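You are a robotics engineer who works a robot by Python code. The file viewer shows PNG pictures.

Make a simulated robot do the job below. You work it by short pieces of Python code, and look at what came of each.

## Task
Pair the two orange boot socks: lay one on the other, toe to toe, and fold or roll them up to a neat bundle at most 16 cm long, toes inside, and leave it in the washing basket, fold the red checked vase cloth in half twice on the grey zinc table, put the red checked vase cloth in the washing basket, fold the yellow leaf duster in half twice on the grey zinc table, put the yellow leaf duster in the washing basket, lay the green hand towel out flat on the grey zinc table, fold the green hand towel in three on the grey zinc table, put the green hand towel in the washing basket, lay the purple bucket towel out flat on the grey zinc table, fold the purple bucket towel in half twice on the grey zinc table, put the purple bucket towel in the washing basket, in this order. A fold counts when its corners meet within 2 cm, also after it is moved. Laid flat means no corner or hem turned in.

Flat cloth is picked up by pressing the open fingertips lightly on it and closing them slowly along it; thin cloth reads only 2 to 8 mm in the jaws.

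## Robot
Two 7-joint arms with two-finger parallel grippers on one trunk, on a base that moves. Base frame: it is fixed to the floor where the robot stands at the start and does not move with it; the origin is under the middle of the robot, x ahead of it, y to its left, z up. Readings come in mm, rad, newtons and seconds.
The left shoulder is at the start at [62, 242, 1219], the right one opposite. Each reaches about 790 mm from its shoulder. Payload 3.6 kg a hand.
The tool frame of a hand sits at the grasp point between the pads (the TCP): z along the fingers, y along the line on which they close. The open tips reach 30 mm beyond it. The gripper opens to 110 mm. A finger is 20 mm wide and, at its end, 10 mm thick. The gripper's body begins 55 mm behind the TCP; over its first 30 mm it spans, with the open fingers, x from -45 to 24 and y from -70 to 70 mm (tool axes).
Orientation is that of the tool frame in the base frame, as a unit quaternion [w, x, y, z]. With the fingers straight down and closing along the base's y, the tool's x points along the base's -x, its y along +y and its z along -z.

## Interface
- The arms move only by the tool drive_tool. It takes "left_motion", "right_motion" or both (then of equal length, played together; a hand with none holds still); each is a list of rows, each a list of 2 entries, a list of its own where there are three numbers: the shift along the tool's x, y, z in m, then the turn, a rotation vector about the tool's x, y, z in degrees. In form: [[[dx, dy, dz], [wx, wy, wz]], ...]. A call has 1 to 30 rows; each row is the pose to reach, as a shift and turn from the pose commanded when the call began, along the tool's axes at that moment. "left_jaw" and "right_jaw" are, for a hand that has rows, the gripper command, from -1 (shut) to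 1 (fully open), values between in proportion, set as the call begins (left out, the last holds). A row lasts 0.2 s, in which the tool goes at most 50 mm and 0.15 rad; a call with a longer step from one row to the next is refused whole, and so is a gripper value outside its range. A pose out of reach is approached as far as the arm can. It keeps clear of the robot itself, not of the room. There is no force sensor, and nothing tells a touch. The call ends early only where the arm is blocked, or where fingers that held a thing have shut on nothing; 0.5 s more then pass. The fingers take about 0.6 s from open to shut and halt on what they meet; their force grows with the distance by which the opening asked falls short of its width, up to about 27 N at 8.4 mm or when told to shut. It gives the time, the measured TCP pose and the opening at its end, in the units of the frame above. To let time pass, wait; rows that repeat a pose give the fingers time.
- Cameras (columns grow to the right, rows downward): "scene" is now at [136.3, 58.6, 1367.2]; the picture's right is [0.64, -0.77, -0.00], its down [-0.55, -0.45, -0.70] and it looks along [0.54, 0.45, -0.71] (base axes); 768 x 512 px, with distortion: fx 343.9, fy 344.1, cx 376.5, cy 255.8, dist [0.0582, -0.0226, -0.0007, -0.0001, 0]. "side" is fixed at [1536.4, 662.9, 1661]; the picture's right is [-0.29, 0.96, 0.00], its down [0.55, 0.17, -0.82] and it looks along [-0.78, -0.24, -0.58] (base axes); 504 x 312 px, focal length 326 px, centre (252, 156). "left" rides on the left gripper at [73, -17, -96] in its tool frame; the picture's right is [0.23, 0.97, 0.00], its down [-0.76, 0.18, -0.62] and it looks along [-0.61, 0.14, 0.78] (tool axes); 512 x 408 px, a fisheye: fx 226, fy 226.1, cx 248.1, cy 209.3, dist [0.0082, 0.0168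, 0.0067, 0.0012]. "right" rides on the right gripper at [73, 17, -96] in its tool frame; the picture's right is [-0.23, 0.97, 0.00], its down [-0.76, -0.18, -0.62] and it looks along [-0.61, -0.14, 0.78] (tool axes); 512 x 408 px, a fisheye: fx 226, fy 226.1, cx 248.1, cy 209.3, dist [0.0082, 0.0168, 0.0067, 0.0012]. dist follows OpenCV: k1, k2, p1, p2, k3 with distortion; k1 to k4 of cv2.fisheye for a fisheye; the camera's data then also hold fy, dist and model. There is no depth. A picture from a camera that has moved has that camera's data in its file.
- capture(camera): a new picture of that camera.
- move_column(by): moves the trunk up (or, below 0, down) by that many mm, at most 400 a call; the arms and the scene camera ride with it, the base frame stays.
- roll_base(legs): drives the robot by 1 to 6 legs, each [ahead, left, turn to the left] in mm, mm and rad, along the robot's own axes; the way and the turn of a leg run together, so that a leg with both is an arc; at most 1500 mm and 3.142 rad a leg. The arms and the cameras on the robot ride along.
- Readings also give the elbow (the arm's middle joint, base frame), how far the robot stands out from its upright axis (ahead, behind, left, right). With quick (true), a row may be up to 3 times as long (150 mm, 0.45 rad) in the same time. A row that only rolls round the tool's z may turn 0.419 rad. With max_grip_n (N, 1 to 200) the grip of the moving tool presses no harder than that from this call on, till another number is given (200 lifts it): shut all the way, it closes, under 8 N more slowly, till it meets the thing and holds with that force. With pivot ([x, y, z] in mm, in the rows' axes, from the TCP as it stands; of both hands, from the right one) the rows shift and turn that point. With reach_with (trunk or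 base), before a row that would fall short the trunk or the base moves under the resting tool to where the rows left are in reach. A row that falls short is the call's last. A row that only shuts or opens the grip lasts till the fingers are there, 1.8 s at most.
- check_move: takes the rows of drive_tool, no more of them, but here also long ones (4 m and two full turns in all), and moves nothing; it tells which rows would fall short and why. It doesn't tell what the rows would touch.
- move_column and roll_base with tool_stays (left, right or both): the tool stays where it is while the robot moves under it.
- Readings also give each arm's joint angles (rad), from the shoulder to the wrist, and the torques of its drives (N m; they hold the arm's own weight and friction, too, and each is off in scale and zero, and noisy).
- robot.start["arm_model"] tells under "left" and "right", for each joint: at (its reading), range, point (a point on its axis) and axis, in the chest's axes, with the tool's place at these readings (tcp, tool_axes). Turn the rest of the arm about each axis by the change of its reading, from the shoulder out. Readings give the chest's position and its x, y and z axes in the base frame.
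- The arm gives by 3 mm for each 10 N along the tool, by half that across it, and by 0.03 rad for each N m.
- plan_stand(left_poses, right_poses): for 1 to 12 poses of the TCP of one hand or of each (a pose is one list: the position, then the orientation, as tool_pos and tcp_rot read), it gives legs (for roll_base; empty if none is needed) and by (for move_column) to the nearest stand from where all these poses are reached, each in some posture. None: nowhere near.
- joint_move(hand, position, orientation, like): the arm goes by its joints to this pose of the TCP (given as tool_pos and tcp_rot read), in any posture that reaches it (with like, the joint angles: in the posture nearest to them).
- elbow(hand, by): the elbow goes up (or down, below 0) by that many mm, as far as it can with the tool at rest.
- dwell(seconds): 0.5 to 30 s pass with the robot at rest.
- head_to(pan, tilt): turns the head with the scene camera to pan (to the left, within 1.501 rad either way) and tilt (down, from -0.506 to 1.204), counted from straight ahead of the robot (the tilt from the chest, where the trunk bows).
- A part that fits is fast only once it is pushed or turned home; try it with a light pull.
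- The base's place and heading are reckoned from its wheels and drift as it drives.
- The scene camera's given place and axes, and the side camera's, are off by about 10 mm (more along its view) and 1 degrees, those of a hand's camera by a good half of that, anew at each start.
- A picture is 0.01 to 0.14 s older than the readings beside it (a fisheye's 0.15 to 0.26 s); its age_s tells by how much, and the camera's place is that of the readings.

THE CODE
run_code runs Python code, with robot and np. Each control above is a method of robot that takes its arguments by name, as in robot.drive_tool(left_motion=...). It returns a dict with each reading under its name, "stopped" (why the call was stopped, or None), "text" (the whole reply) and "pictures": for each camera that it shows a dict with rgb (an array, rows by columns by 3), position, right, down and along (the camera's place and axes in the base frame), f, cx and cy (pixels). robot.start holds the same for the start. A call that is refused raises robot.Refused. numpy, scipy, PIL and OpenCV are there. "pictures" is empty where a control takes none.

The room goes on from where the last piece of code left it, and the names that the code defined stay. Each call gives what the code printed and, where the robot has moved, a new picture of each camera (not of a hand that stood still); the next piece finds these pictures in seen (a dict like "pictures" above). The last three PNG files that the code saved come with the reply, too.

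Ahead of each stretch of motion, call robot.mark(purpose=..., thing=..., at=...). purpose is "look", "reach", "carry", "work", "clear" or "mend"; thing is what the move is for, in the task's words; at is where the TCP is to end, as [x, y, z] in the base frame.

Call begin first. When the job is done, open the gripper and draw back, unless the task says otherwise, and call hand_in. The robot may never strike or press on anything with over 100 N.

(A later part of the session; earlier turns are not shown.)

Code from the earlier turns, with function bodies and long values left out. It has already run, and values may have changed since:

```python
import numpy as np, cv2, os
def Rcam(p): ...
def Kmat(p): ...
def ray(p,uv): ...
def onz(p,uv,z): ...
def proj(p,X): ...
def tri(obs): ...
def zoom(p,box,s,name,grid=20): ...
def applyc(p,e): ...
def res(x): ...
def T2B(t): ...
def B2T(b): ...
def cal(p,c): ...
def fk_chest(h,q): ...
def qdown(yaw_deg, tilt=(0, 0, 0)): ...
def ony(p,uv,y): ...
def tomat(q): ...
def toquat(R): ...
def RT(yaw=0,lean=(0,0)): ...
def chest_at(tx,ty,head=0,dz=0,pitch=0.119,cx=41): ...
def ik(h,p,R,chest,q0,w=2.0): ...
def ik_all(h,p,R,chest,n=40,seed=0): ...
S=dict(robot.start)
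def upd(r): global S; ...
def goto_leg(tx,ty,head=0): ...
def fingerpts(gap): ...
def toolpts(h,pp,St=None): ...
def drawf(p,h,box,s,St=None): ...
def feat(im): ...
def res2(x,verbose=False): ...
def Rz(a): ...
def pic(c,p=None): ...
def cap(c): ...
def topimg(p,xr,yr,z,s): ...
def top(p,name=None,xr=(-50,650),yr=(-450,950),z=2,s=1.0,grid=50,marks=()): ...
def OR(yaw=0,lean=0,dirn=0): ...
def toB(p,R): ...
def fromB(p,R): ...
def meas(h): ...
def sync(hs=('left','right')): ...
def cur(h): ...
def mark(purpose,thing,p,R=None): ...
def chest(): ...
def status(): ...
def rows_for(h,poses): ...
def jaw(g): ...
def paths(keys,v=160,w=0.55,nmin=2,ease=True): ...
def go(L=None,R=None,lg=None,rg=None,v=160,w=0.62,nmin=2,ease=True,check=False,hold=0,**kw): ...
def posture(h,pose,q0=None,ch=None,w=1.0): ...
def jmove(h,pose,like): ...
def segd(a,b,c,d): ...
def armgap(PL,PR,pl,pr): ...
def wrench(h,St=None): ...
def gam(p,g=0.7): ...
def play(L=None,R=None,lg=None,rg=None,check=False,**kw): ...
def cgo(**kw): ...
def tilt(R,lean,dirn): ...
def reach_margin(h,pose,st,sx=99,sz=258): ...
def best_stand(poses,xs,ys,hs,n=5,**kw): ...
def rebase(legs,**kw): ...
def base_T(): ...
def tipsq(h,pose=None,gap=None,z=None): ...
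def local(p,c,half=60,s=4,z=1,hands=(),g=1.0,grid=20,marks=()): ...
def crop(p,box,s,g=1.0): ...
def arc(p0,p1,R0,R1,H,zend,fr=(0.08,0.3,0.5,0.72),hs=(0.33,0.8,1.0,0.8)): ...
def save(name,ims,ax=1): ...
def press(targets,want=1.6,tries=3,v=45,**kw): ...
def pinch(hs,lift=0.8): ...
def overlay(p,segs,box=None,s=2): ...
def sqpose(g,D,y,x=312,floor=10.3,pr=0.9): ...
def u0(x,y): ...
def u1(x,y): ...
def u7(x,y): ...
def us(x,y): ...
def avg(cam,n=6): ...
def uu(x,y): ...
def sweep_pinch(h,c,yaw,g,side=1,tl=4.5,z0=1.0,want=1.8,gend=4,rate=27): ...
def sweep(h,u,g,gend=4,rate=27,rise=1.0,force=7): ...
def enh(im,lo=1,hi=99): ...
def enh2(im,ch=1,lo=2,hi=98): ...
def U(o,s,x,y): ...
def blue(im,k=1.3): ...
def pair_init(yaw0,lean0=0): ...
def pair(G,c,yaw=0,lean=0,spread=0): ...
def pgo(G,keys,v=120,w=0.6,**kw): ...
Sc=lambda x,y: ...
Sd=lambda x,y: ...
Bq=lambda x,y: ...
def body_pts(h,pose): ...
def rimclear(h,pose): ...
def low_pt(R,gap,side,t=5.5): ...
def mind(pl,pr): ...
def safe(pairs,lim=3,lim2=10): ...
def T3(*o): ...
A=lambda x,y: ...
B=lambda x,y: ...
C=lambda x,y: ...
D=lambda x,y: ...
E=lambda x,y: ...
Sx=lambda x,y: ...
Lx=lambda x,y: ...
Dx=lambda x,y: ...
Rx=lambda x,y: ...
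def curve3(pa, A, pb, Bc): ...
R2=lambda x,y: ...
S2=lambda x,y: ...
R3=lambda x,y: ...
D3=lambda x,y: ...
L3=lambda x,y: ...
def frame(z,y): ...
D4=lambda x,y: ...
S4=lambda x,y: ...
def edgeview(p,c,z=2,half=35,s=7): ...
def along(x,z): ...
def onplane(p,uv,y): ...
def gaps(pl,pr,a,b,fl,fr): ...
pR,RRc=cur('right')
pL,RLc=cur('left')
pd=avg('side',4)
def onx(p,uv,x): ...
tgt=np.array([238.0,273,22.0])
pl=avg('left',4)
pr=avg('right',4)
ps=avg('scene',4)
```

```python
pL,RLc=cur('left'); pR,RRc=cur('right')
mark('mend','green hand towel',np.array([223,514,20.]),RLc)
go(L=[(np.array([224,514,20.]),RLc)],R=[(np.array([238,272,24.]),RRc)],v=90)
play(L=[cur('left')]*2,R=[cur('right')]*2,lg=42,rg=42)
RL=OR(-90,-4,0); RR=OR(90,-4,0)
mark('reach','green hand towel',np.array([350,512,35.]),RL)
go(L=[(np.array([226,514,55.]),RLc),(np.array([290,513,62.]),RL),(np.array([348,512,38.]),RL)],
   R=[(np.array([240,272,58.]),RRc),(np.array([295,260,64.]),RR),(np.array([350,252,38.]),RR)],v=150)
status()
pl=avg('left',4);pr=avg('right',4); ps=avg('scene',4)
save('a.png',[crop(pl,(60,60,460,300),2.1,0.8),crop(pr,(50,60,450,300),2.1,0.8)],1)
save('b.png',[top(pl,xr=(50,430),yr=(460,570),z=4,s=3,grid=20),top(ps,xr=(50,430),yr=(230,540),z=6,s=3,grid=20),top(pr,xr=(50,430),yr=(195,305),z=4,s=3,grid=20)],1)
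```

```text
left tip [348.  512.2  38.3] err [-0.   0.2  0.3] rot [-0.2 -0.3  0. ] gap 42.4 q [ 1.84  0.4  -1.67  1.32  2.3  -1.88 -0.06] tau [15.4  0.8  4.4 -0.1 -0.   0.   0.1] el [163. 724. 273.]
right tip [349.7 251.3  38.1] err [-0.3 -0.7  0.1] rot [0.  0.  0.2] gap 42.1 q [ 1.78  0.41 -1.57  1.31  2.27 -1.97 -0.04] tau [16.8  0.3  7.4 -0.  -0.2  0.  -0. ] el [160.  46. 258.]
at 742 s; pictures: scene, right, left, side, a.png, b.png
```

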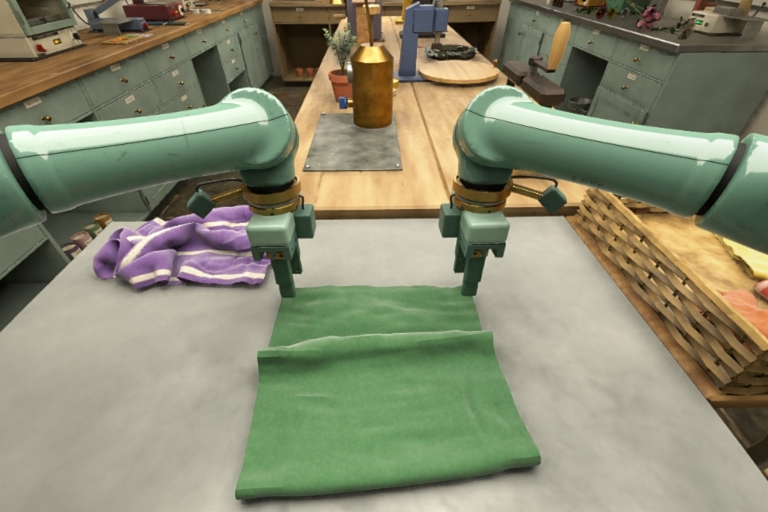

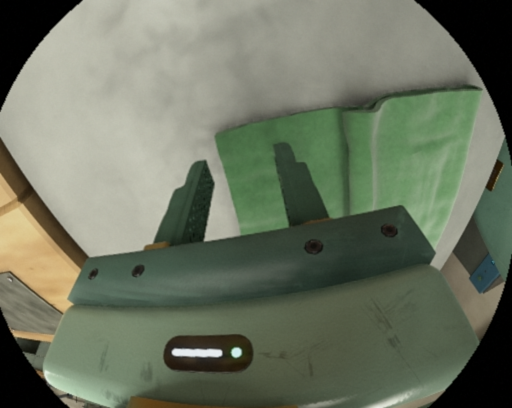

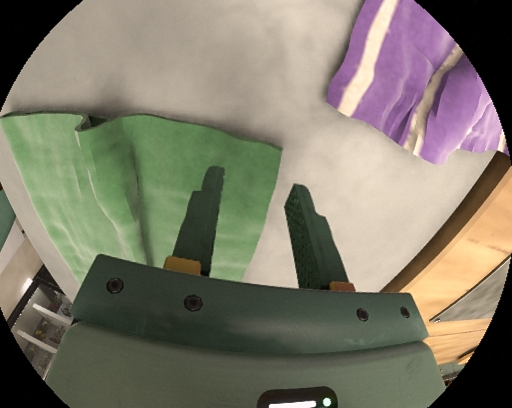

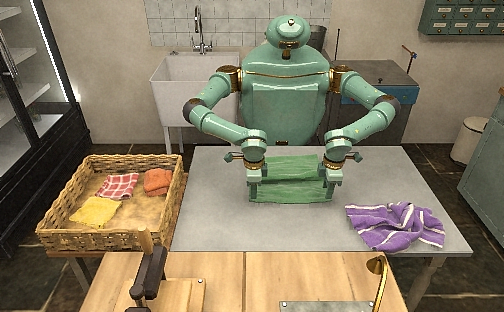

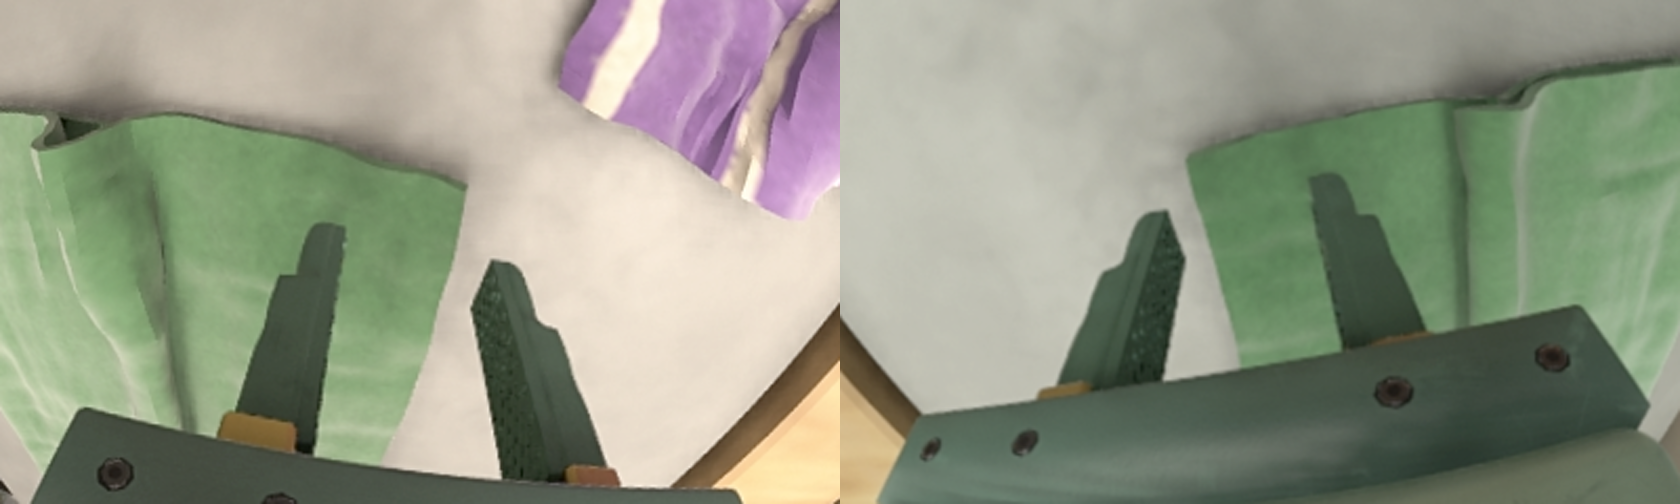

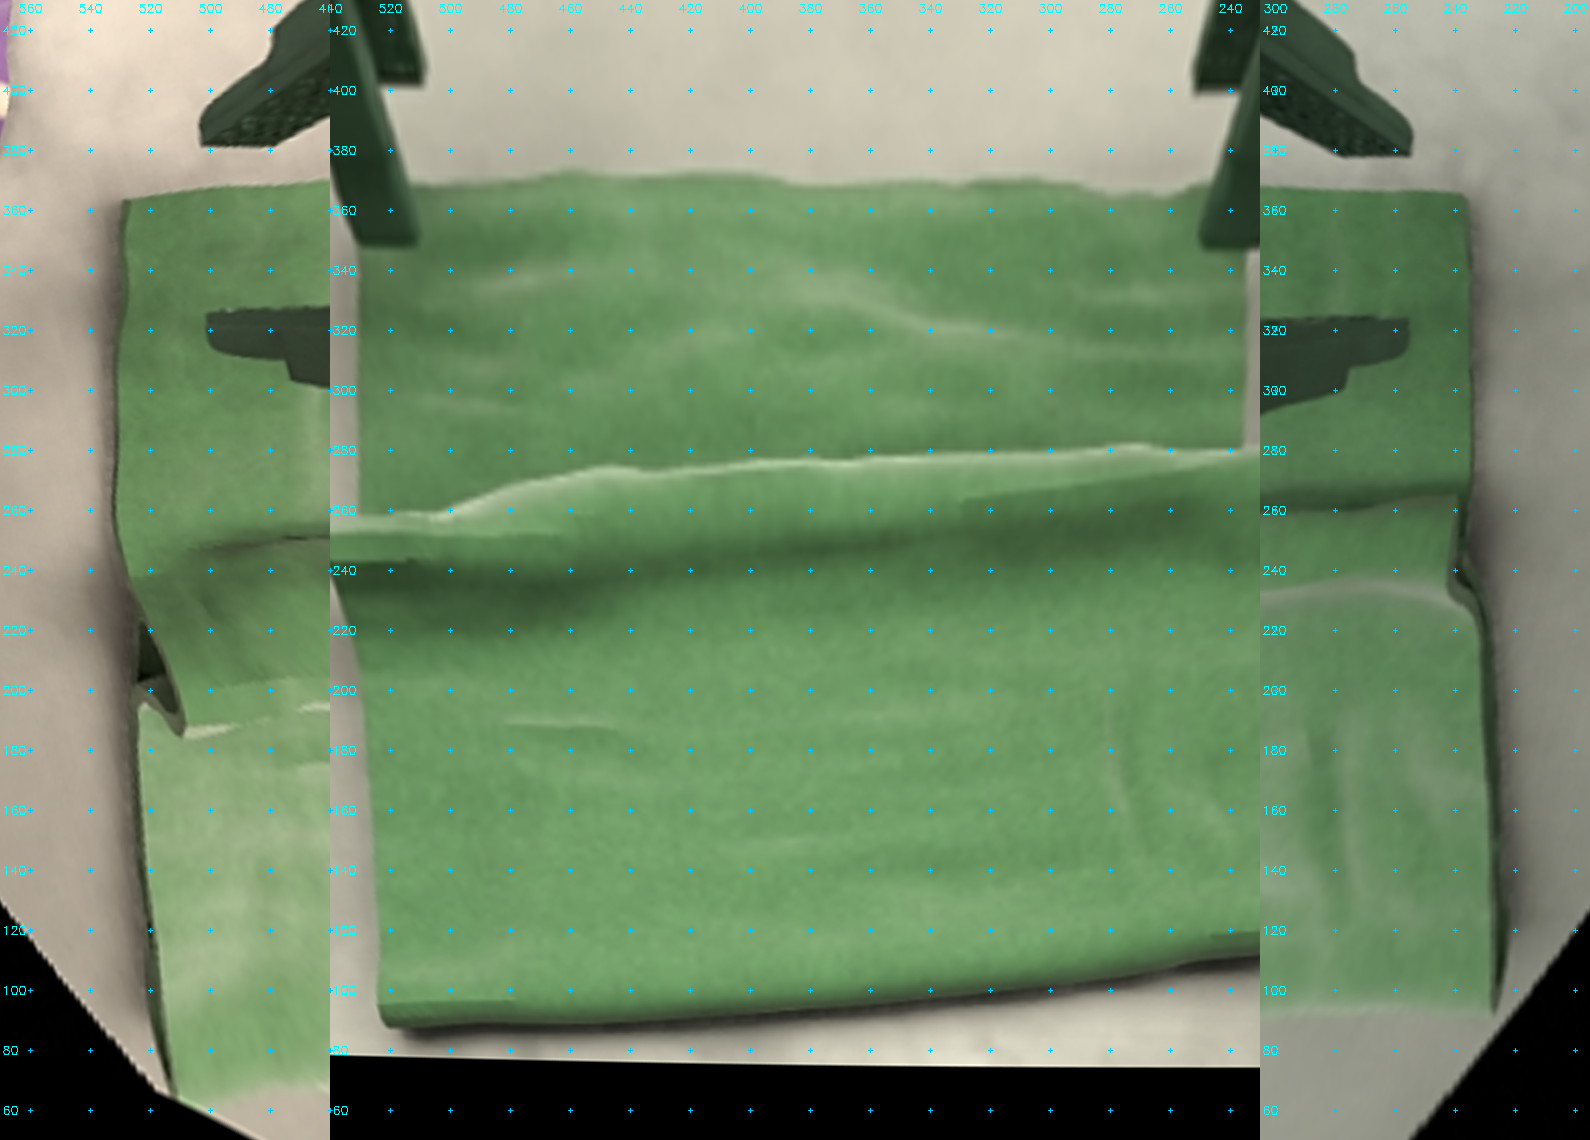

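```python
RL=OR(-90,-2,0); RR=OR(90,-2,0)
mark('reach','green hand towel',np.array([351,513,2.]),RL)
press({'left':([351,513.5],0.8,RL),'right':([352,250.5],0.8,RR)},want=2.2)
pinch(['left','right'],lift=0.8)
status()
pl=avg('left',4); pr=avg('right',4)
save('a.png',[crop(pl,(200,120,330,230),6.3,0.6),crop(pr,(175,110,305,220),6.3,0.6)],1)
save('b.png',[top(pl,xr=(180,400),yr=(460,570),z=4,s=4,grid=20),top(pr,xr=(180,400),yr=(195,305),z=4,s=4,grid=20)],1)
```

```text
z {'left': 0.8, 'right': 0.8} give {'left': 3.0, 'right': 3.9}
gaps {'left': 6.5, 'right': 5.2} {'left': 4.2, 'right': 4.4}
left tip [350.1 512.7   4.7] err [-0.9 -0.8  3.1] rot [ 0.   0.3 -0.1] gap 4.2 q [ 1.77  0.41 -1.66  1.33  2.18 -1.81 -0.08] tau [13.2  0.7  2.8 -0.5 -0.2 -0.2  0.1] el [163. 725. 252.]
right tip [351.4 251.5   5.2] err [-0.6  1.   3.6] rot [-0.  -0.   0.1] gap 4.4 q [ 1.71  0.42 -1.56  1.33  2.14 -1.89 -0.06] tau [14.3 -0.2  5.9 -0.2 -0.3  0.1 -0. ] el [159.  43. 237.]
at 747 s; pictures: scene, right, left, side, a.png, b.png
```

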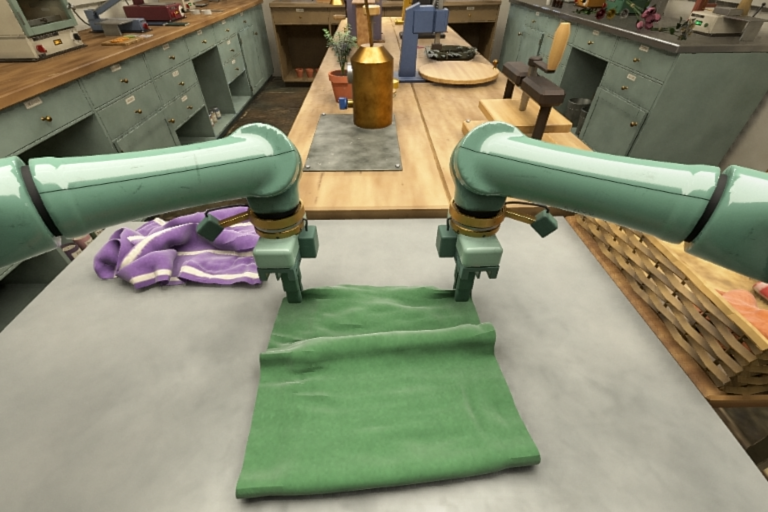

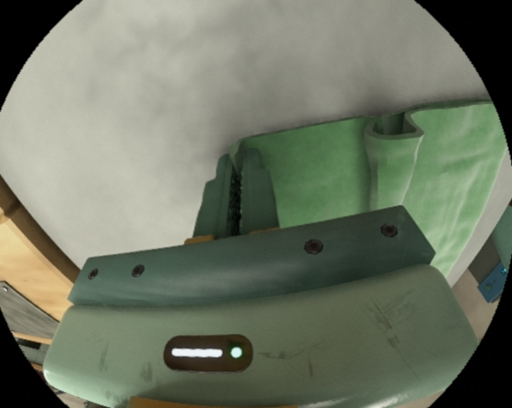

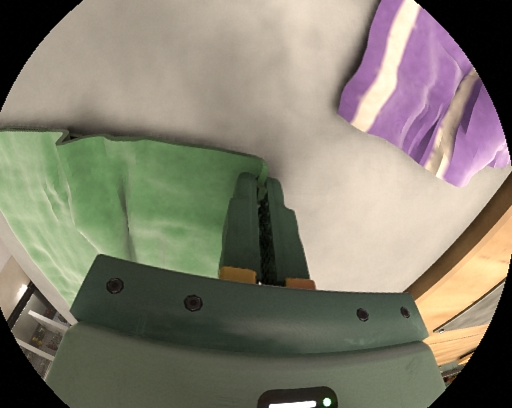

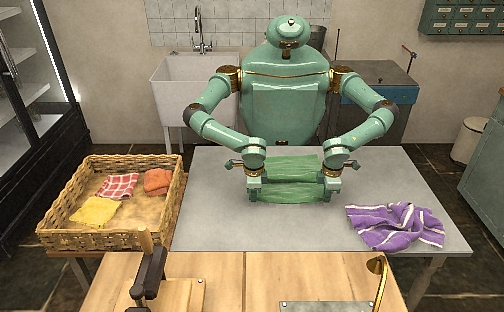

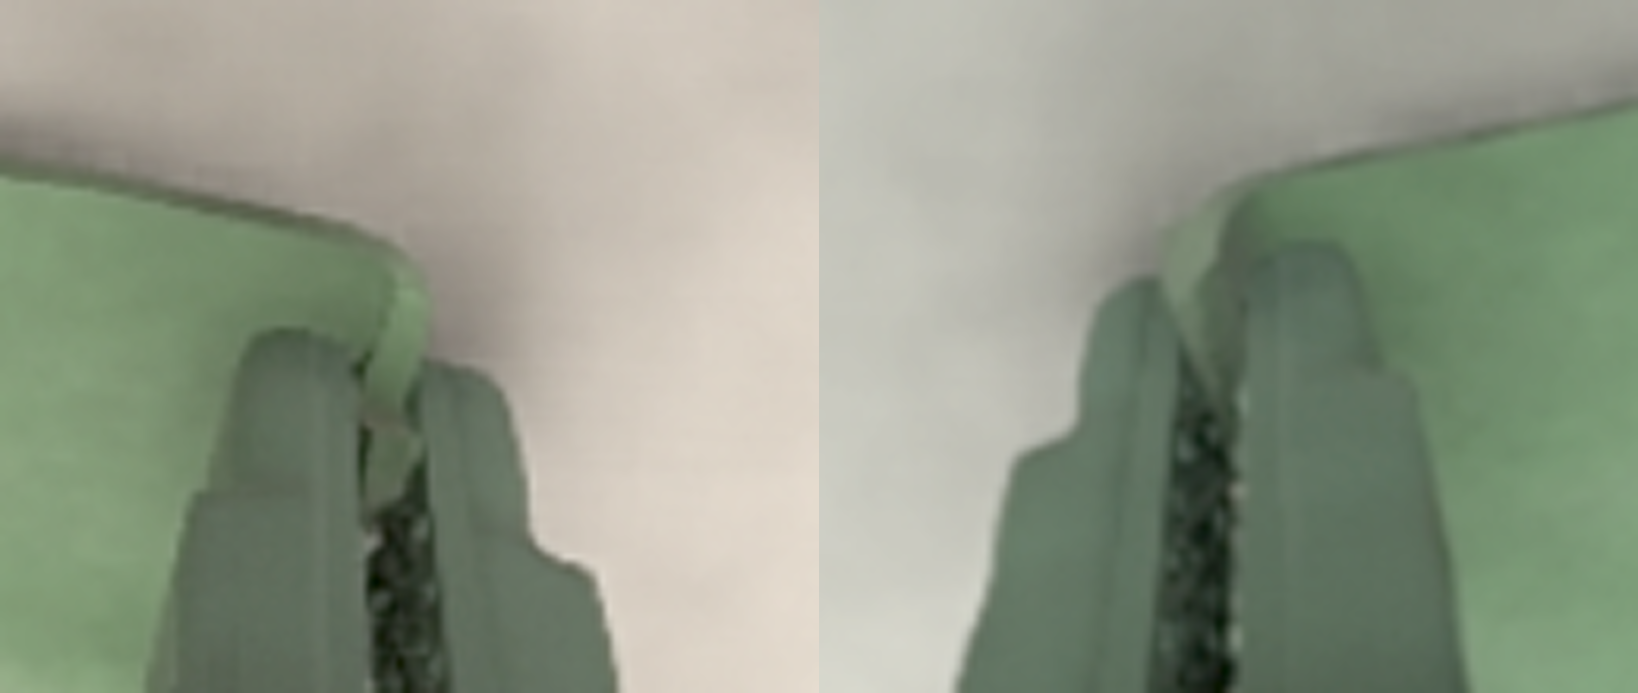

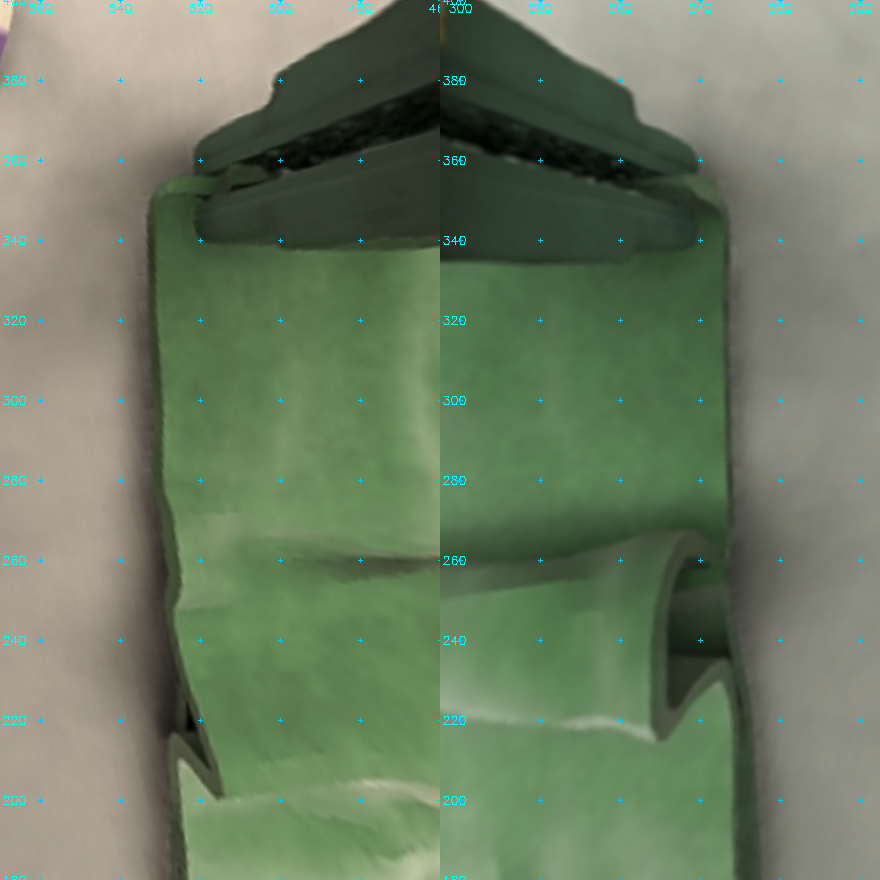

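```python
G,c0=pair_init(0,-2)
print(c0,G['d'])
mark('work','green hand towel',pair(G,(118,373,15),4.3,30,0)[0][0])
pgo(G,[((350,382,40),0.5,0,0),((322,382,115),2,4,1),((272,382,174),3.5,8,2)],v=130)
status()
pl=avg('left',4);pr=avg('right',4); ps=avg('scene',4); pd=avg('side',6)
save('a.png',[crop(pl,(150,70,350,230),4.2,0.7),crop(pr,(150,60,350,220),4.2,0.7)],1)
save('b.png',[crop(ps,(200,190,570,510),2.3,0.8),crop(pd,(235,115,345,225),7.2,0.7)],1)
```

```text
[351.5 382.    1.6] [ -0.5 131.5   0. ]
left tip [263.3 513.4 174.5] err [-0.1 -0.8  0.5] rot [-0.1  0.3  0.1] gap 4.2 q [ 2.2   0.59 -1.66  1.85  2.44 -1.93  0.37] tau [12.6 -0.4  4.3 -2.9 -0.2 -0.2  0. ] el [119. 777. 369.]
right tip [280.6 250.3 174.8] err [0.  0.5 0.8] rot [-0.1 -0.1  0.1] gap 4.2 q [ 2.1   0.6  -1.55  1.79  2.42 -2.03  0.24] tau [14.4 -1.   7.2 -2.5 -0.3 -0.2 -0. ] el [124.  -7. 345.]
at 750 s; pictures: scene, right, left, side, a.png, b.png
```

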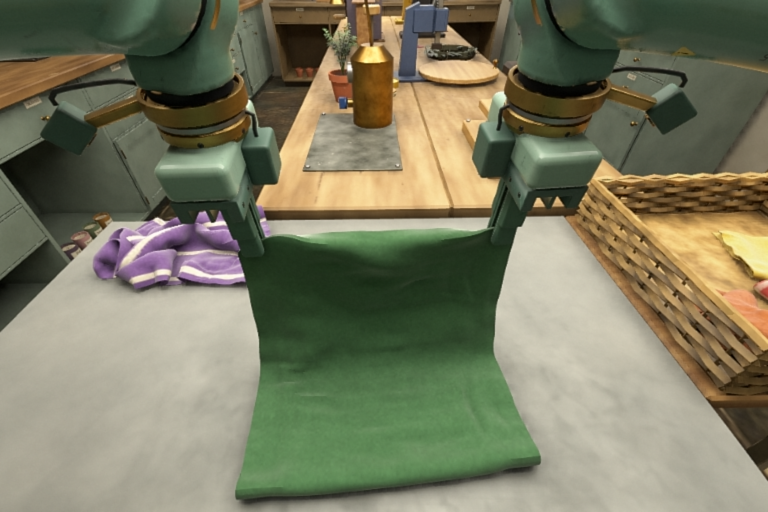

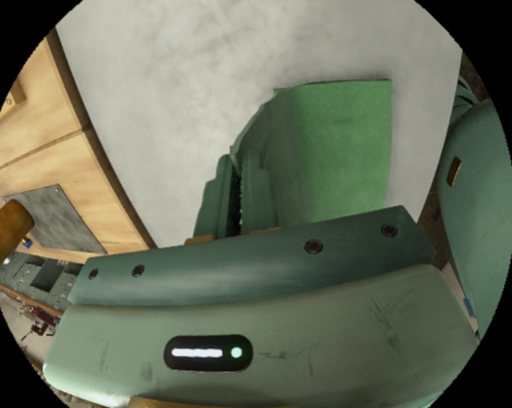

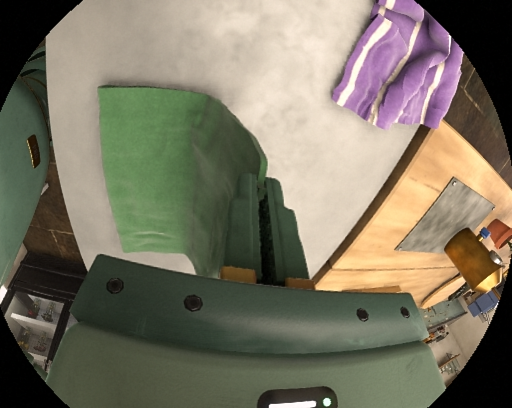

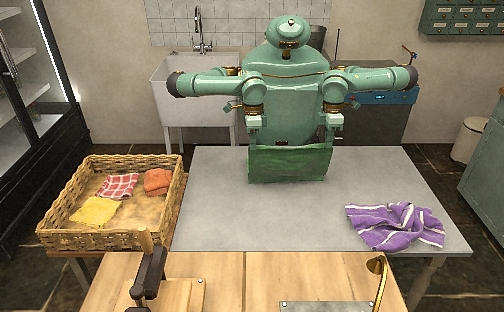

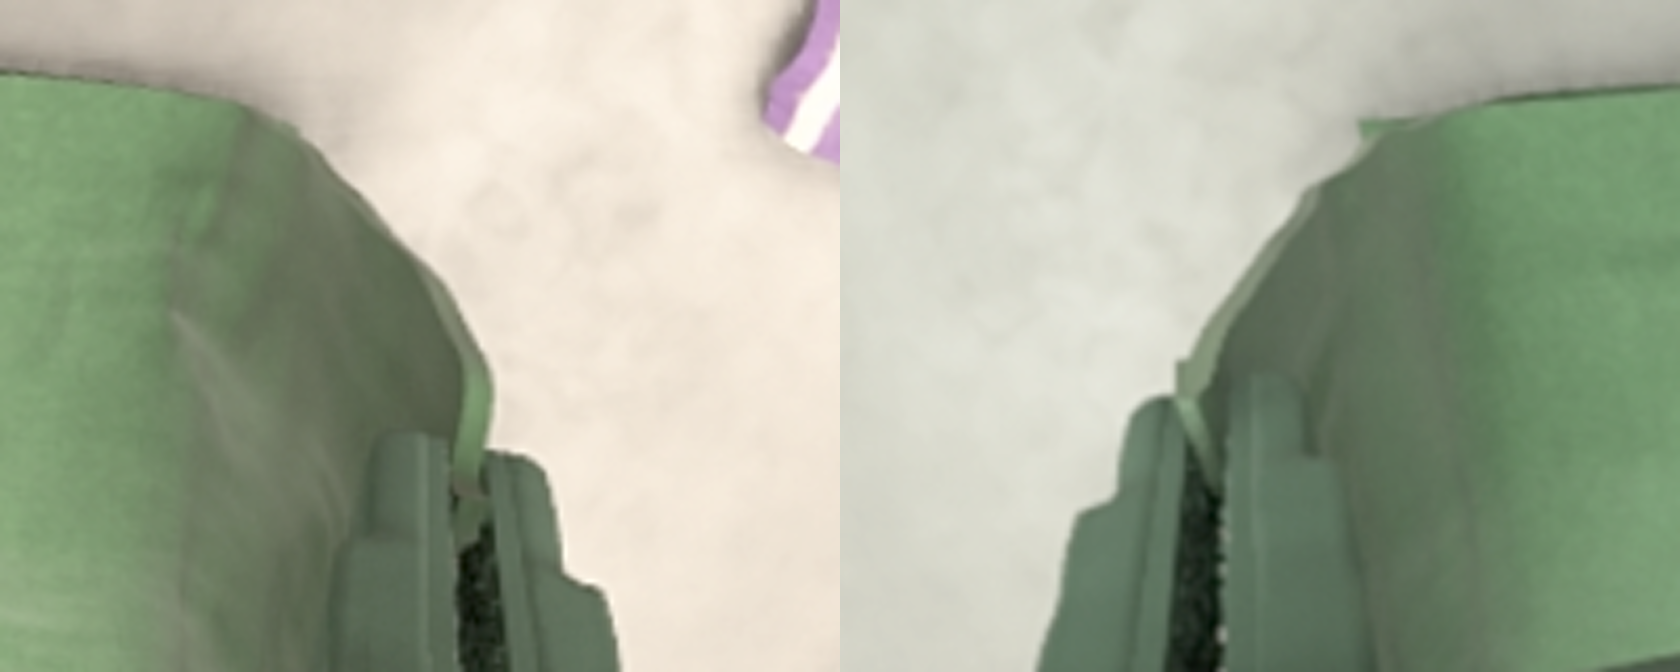

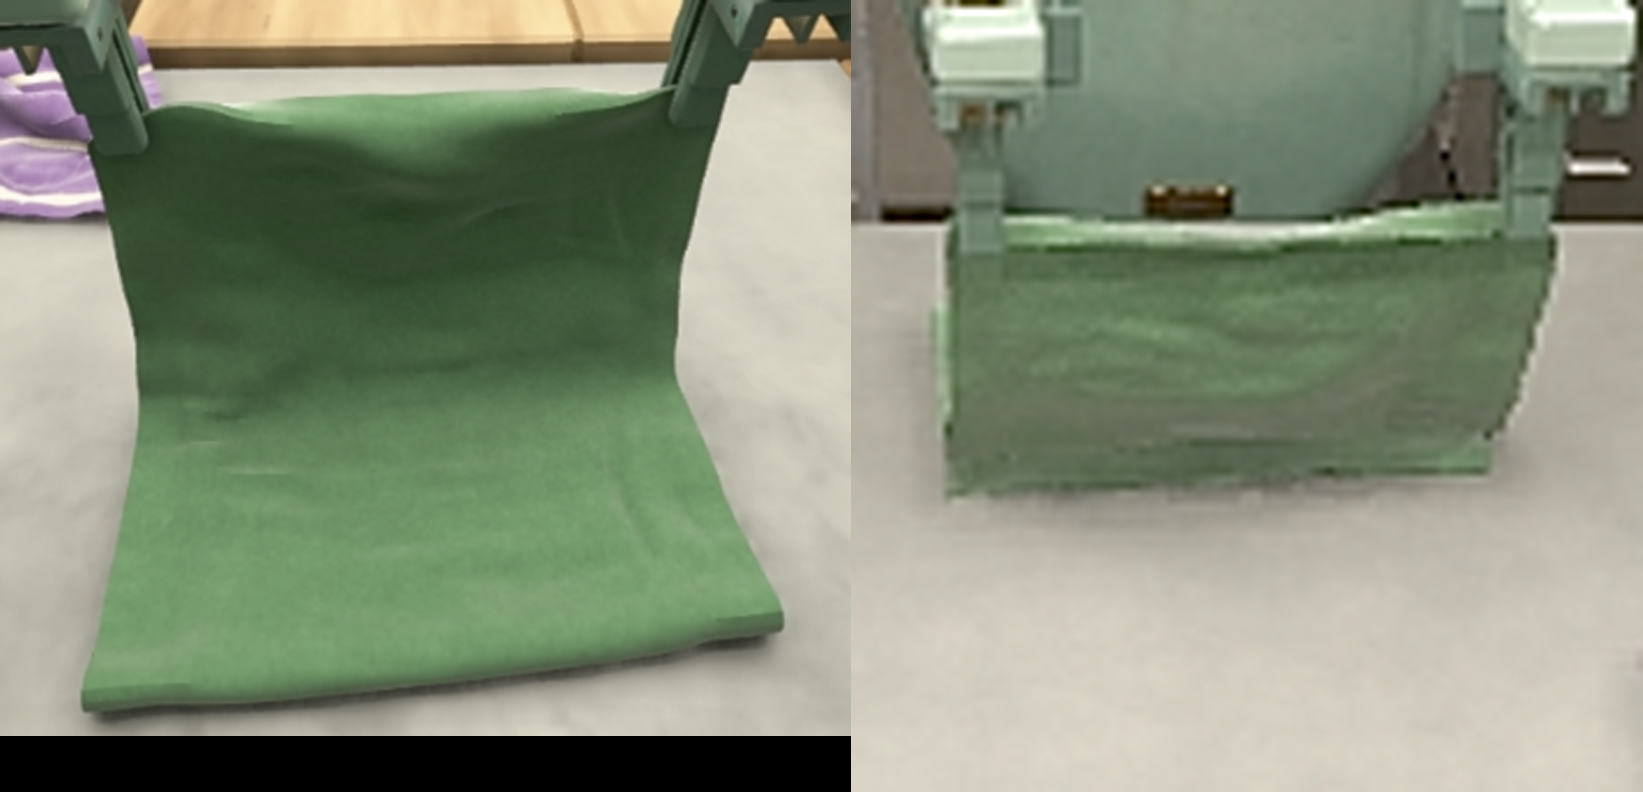

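```python
AL=T3((ps,U((200,190),2.3,83,700)),(pl,(98.5,87))); AR=T3((ps,U((200,190),2.3,783,620)),(pr,(391,80.5)))
print('A',AL,AR)
print('A onz8',onz(pl,(98.5,87),8),onz(pr,(391.5,80.5),8),onz(ps,U((200,190),2.3,82,700),8),onz(ps,U((200,190),2.3,783,620),8))
print('flap',onz(pl,U((150,70),4.2,298,128),3),onz(pr,U((150,60),4.2,1358-840,121),3),'side',onz(pd,U((235,115),7.2,1489-851,470),3),onz(pd,U((235,115),7.2,945-851,494),3))
save('a.png',[top(pl,xr=(50,300),yr=(460,570),z=6,s=4,grid=20),top(pr,xr=(50,300),yr=(195,305),z=6,s=4,grid=20),top(pd,xr=(150,300),yr=(200,560),z=3,s=2.2,grid=20)],1)
save('b.png',[crop(pl,(235,150,295,210),13,0.6),crop(pr,(205,135,265,195),13,0.6)],1)
```

```text
A (array([ 89.1, 519.2,  14.9]), array([0.1, 0.1])) (array([115. , 222.6,  16.7]), array([1.6, 1.6]))
A onz8 [[ 85.80375226 517.55153036   8.        ]] [[111.24878198 225.1124284    8.        ]] [[ 91.01013759 522.07960201   8.        ]] [[117.19218586 217.50623288   8.        ]]
flap [[242.91015924 524.12555569   3.        ]] [[264.44574448 232.99576274   3.        ]] side [[246.05015661 523.87767468   3.        ]] [[266.02824809 235.53985718   3.        ]]
at 750 s; pictures: a.png, b.png
```

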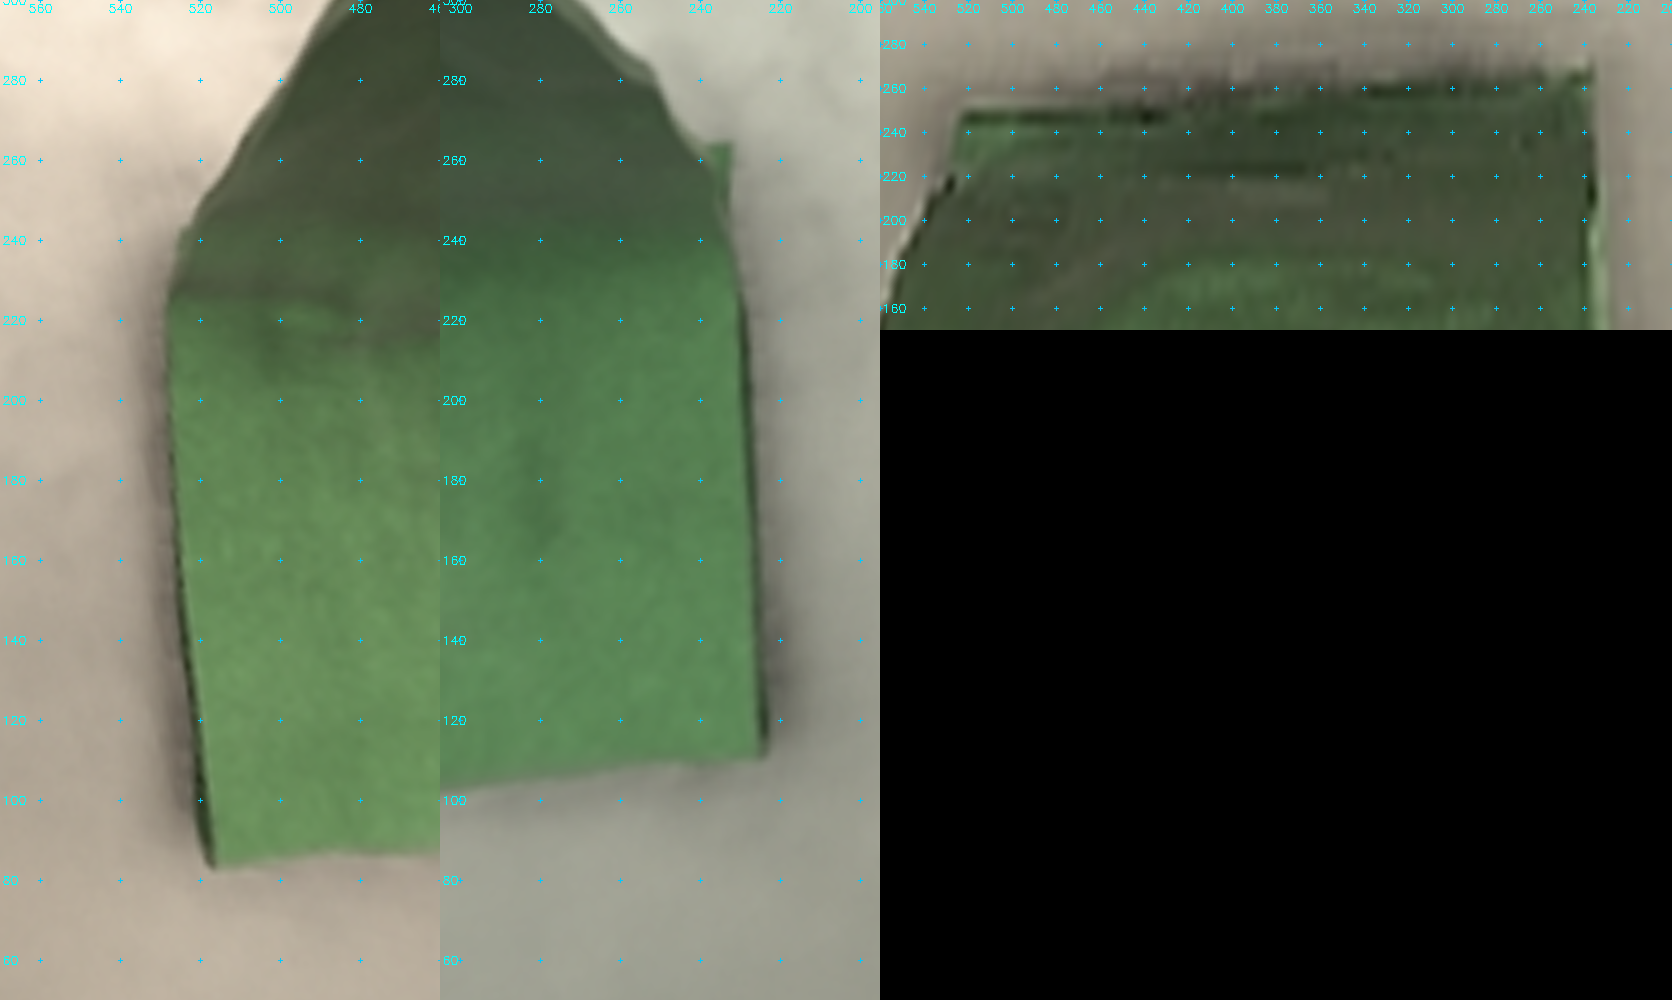

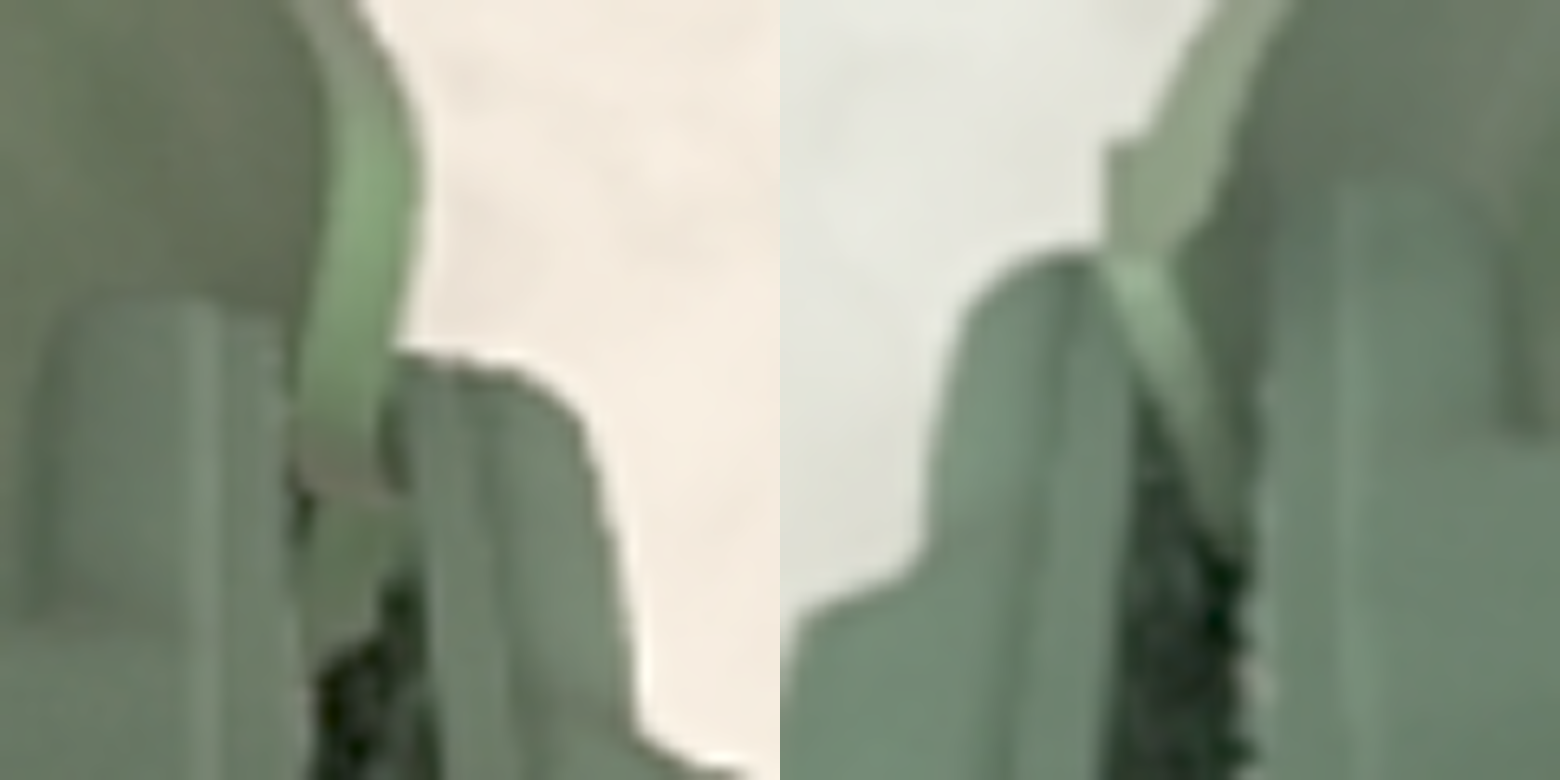

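```python
sL=[U((200,190),2.3,*u) for u in [(88,140),(105,210),(122,285),(135,340),(140,400),(133,460),(118,540),(100,630),(83,690)]]
wL=[U((150,70),4.2,*u) for u in [(478,420),(475,370),(455,325),(435,285),(395,240),(350,192),(305,145),(250,110),(150,90),(0,74)]]+[(99,87.5)]
sR=[U((200,190),2.3,*u) for u in [(728,85),(712,150),(695,220),(682,270),(677,330),(677,380),(695,420),(722,490),(755,555),(783,610)]]
wR=[U((150,60),4.2,u[0]-840,u[1]) for u in [(1200,385),(1215,340),(1250,285),(1285,235),(1320,188),(1355,170),(1390,138),(1440,115),(1500,103),(1680,90)]]+[(391,81)]
for nm,pw,w,s,h in (('L',pl,wL,sL,'left'),('R',pr,wR,sR,'right')):
    C=curve3(pw,w,ps,s); print(nm); print(C)
    Q=np.vstack([meas(h)[0],C[:,:3]])[:,[0,2]]; print('len',np.linalg.norm(np.diff(Q,axis=0),axis=1).cumsum().round(0))
```

```text
L
[[264.2 527.5 172.1   2.4]
 [265.4 530.3 165.3   0.2]
 [264.3 531.1 152.    0.1]
 [263.  531.7 136.8   0. ]
 [258.3 531.3 115.3   0.2]
 [251.4 530.8  86.8   0.2]
 [242.5 530.   49.    0.1]
 [227.4 529.9  20.2   0.1]
 [198.3 527.8  10.    0.1]
 [154.1 524.8   8.5   0.2]
 [ 91.6 519.3  18.1   0.1]]
len [  3.   9.  23.  38.  60.  89. 128. 161. 192. 236. 299.]
R
[[279.  234.2 185.8   0.1]
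 [279.1 233.4 172.2   0.2]
 [276.9 233.1 150.3   0.1]
 [273.9 232.8 123.5   0.1]
 [269.8 232.6  89.5   0.1]
 [263.  234.1  67.1   0.1]
 [254.6 232.4  39.8   0.1]
 [240.2 231.4  14.7   0.1]
 [222.3 229.6  10.8   0.1]
 [169.  226.6  12.7   0.2]
 [119.4 223.5  24.    0. ]]
len [ 11.  25.  47.  74. 108. 131. 160. 189. 207. 261. 311.]
at 750 s; pictures: none, as the robot has not moved
```

```python
pgo(G,[((246.5,380.5,140),6.6,12,1),((206.5,378,100),6.7,16,1)],v=110)
status()
pl=avg('left',4);pr=avg('right',4); ps=avg('scene',4); pd=avg('side',6)
save('a.png',[crop(pl,(90,70,390,250),2.8,0.7),crop(pr,(130,60,430,240),2.8,0.7)],1)
save('b.png',[top(pl,xr=(50,300),yr=(460,570),z=6,s=4,grid=20),top(pr,xr=(50,300),yr=(195,305),z=6,s=4,grid=20),crop(pd,(235,115,345,225),7.2,0.7)],1)
```

```text
left tip [190.3 508.6 100.7] err [-0.3 -0.4  0.7] rot [-0.1  0.2 -0.2] gap 4.2 q [ 2.15  0.63 -1.74  2.3   2.1  -1.76  0.75] tau [10.9 -0.1  4.2 -1.5 -0.4 -0.2  0.2] el [118. 788. 351.]
right tip [221.9 248.3 100.8] err [-0.5  1.3  0.8] rot [-0.   0.3 -0.2] gap 4.2 q [ 1.96  0.74 -1.56  2.22  2.07 -1.87  0.4 ] tau [11.3 -0.9  7.  -1.6 -0.5 -0.2 -0. ] el [110. -43. 302.]
at 752 s; pictures: scene, right, left, side, a.png, b.png
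```

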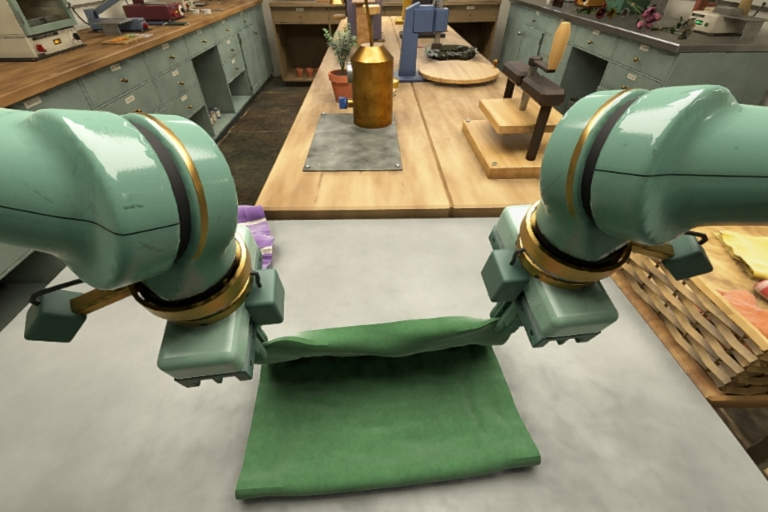

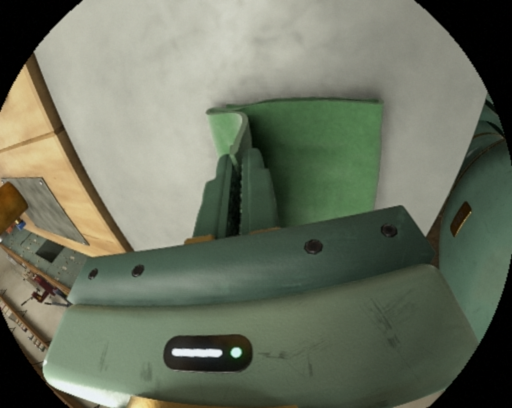

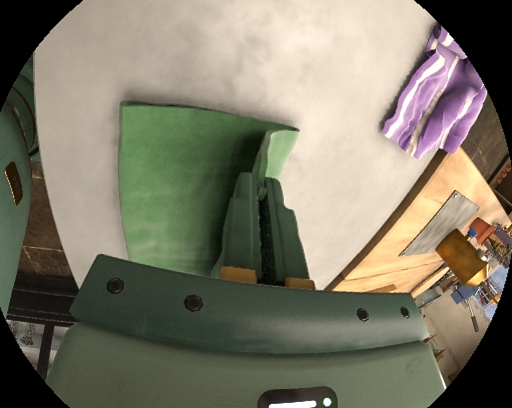

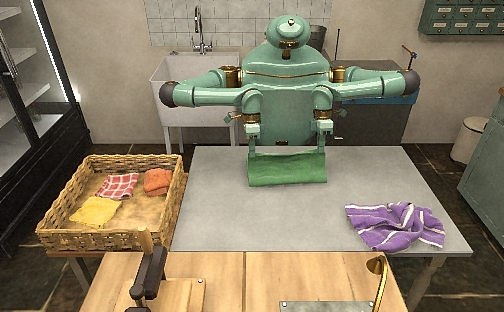

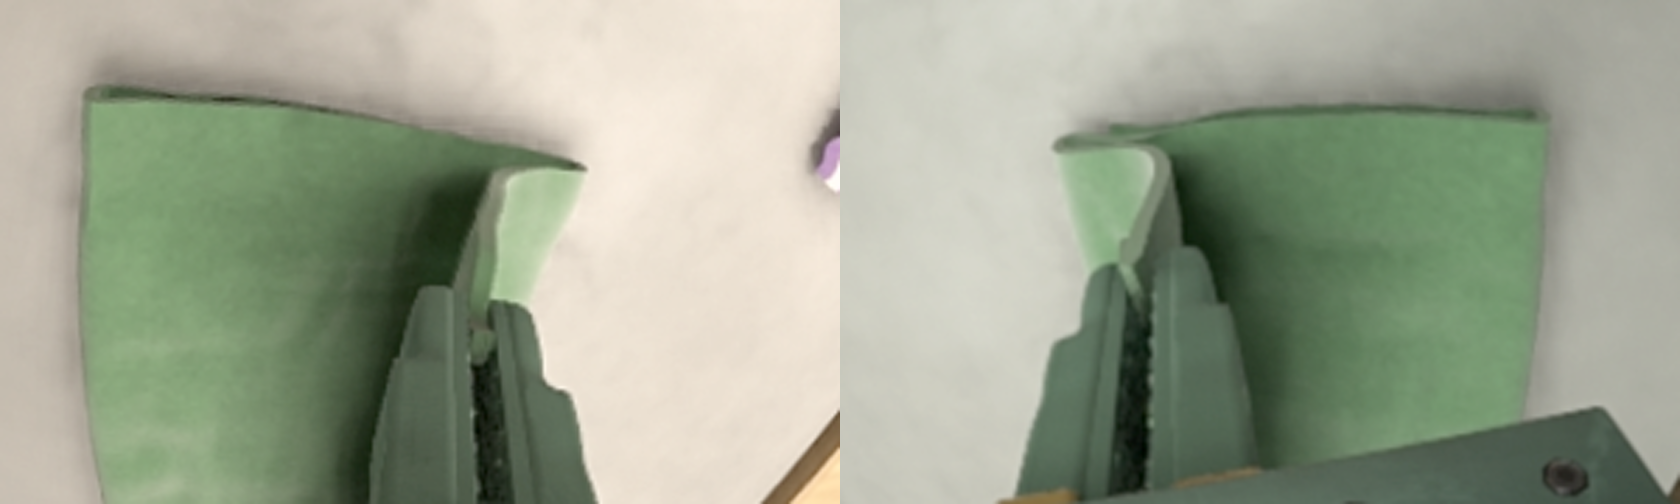

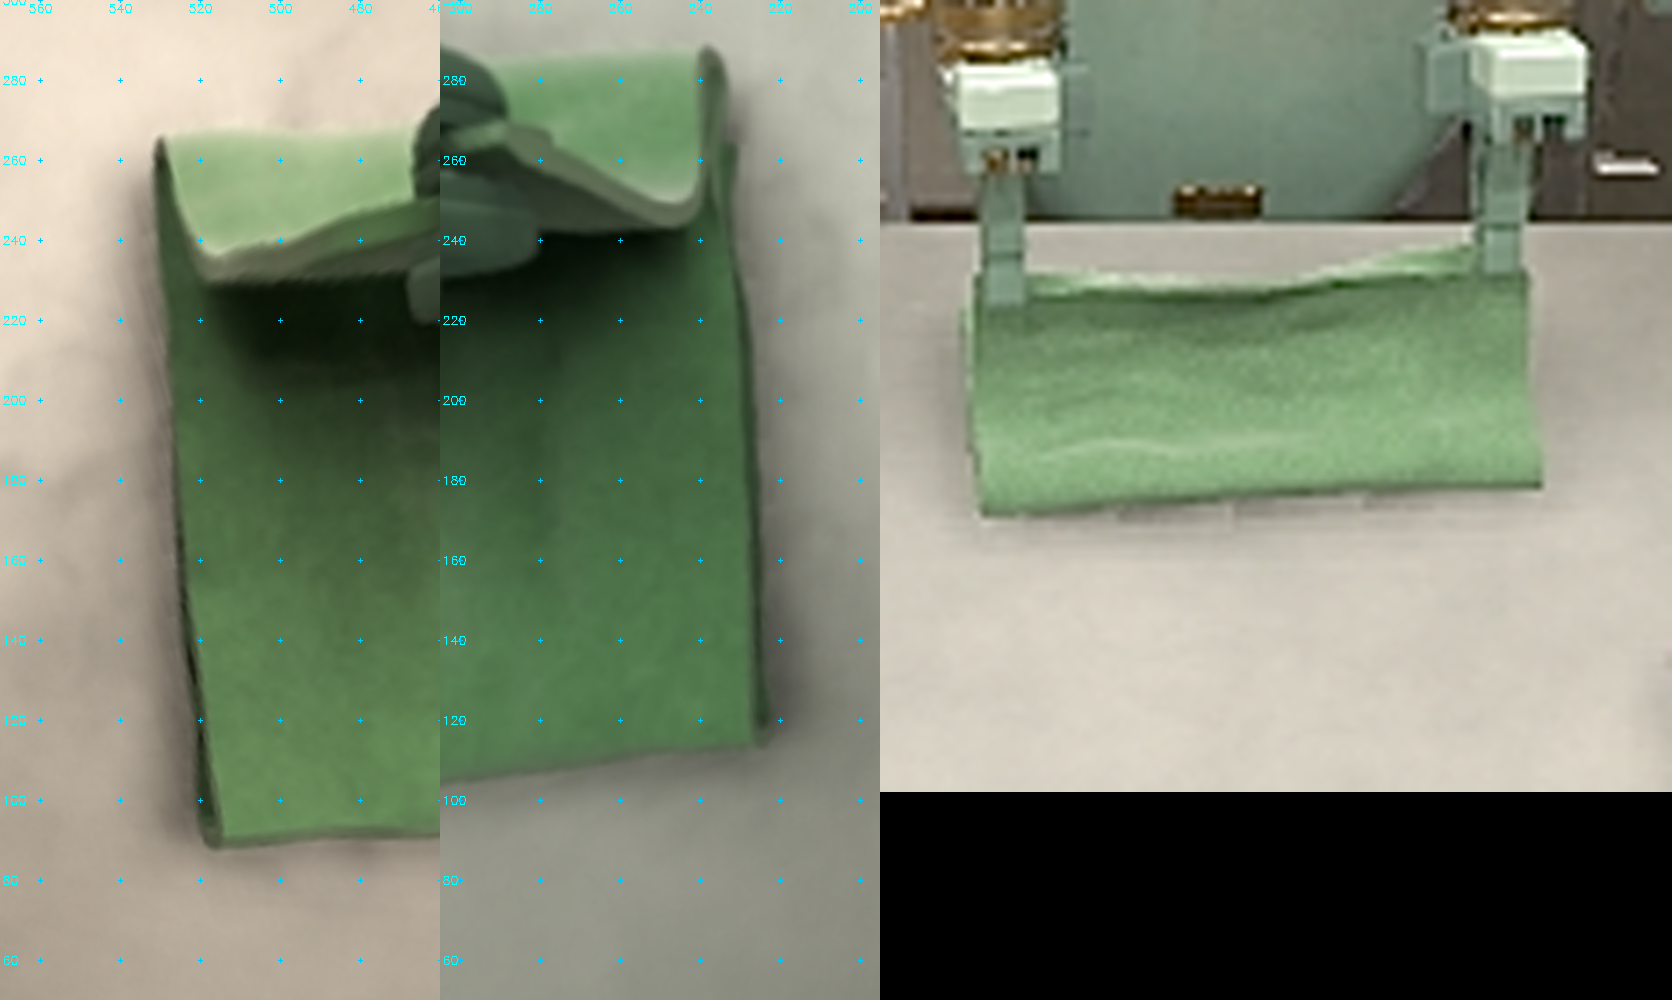

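```python
pL,RLc=cur('left'); pR,RRc=cur('right')
cgo(L=[(np.array([170,507.7,118.]),RLc)],R=[(np.array([207,246.2,113.5]),RRc)],v=60)
status()
pl=avg('left',4);pr=avg('right',4); pd=avg('side',6)
save('a.png',[crop(pl,(90,70,390,250),2.8,0.7),crop(pr,(130,60,430,240),2.8,0.7)],1)
save('b.png',[top(pl,xr=(50,300),yr=(460,570),z=12,s=4,grid=20),top(pr,xr=(50,300),yr=(195,305),z=12,s=4,grid=20),top(pd,xr=(150,300),yr=(200,560),z=8,s=2.2,grid=20)],1)
```

```text
left tip [170.4 507.4 118.4] err [ 0.4 -0.3  0.4] rot [-0.1  0.2 -0.2] gap 4.2 q [ 2.22  0.63 -1.73  2.35  2.18 -1.76  0.8 ] tau [10.6 -0.4  3.7 -2.6 -0.2 -0.2  0.1] el [111. 787. 370.]
right tip [206.7 247.4 113.9] err [-0.3  1.2  0.4] rot [ 0.   0.1 -0.1] gap 4.2 q [ 2.01  0.74 -1.56  2.28  2.12 -1.88  0.44] tau [11.7 -0.4  6.4 -1.7 -0.5 -0.2  0. ] el [106. -46. 314.]
at 753 s; pictures: scene, right, left, side, a.png, b.png
```

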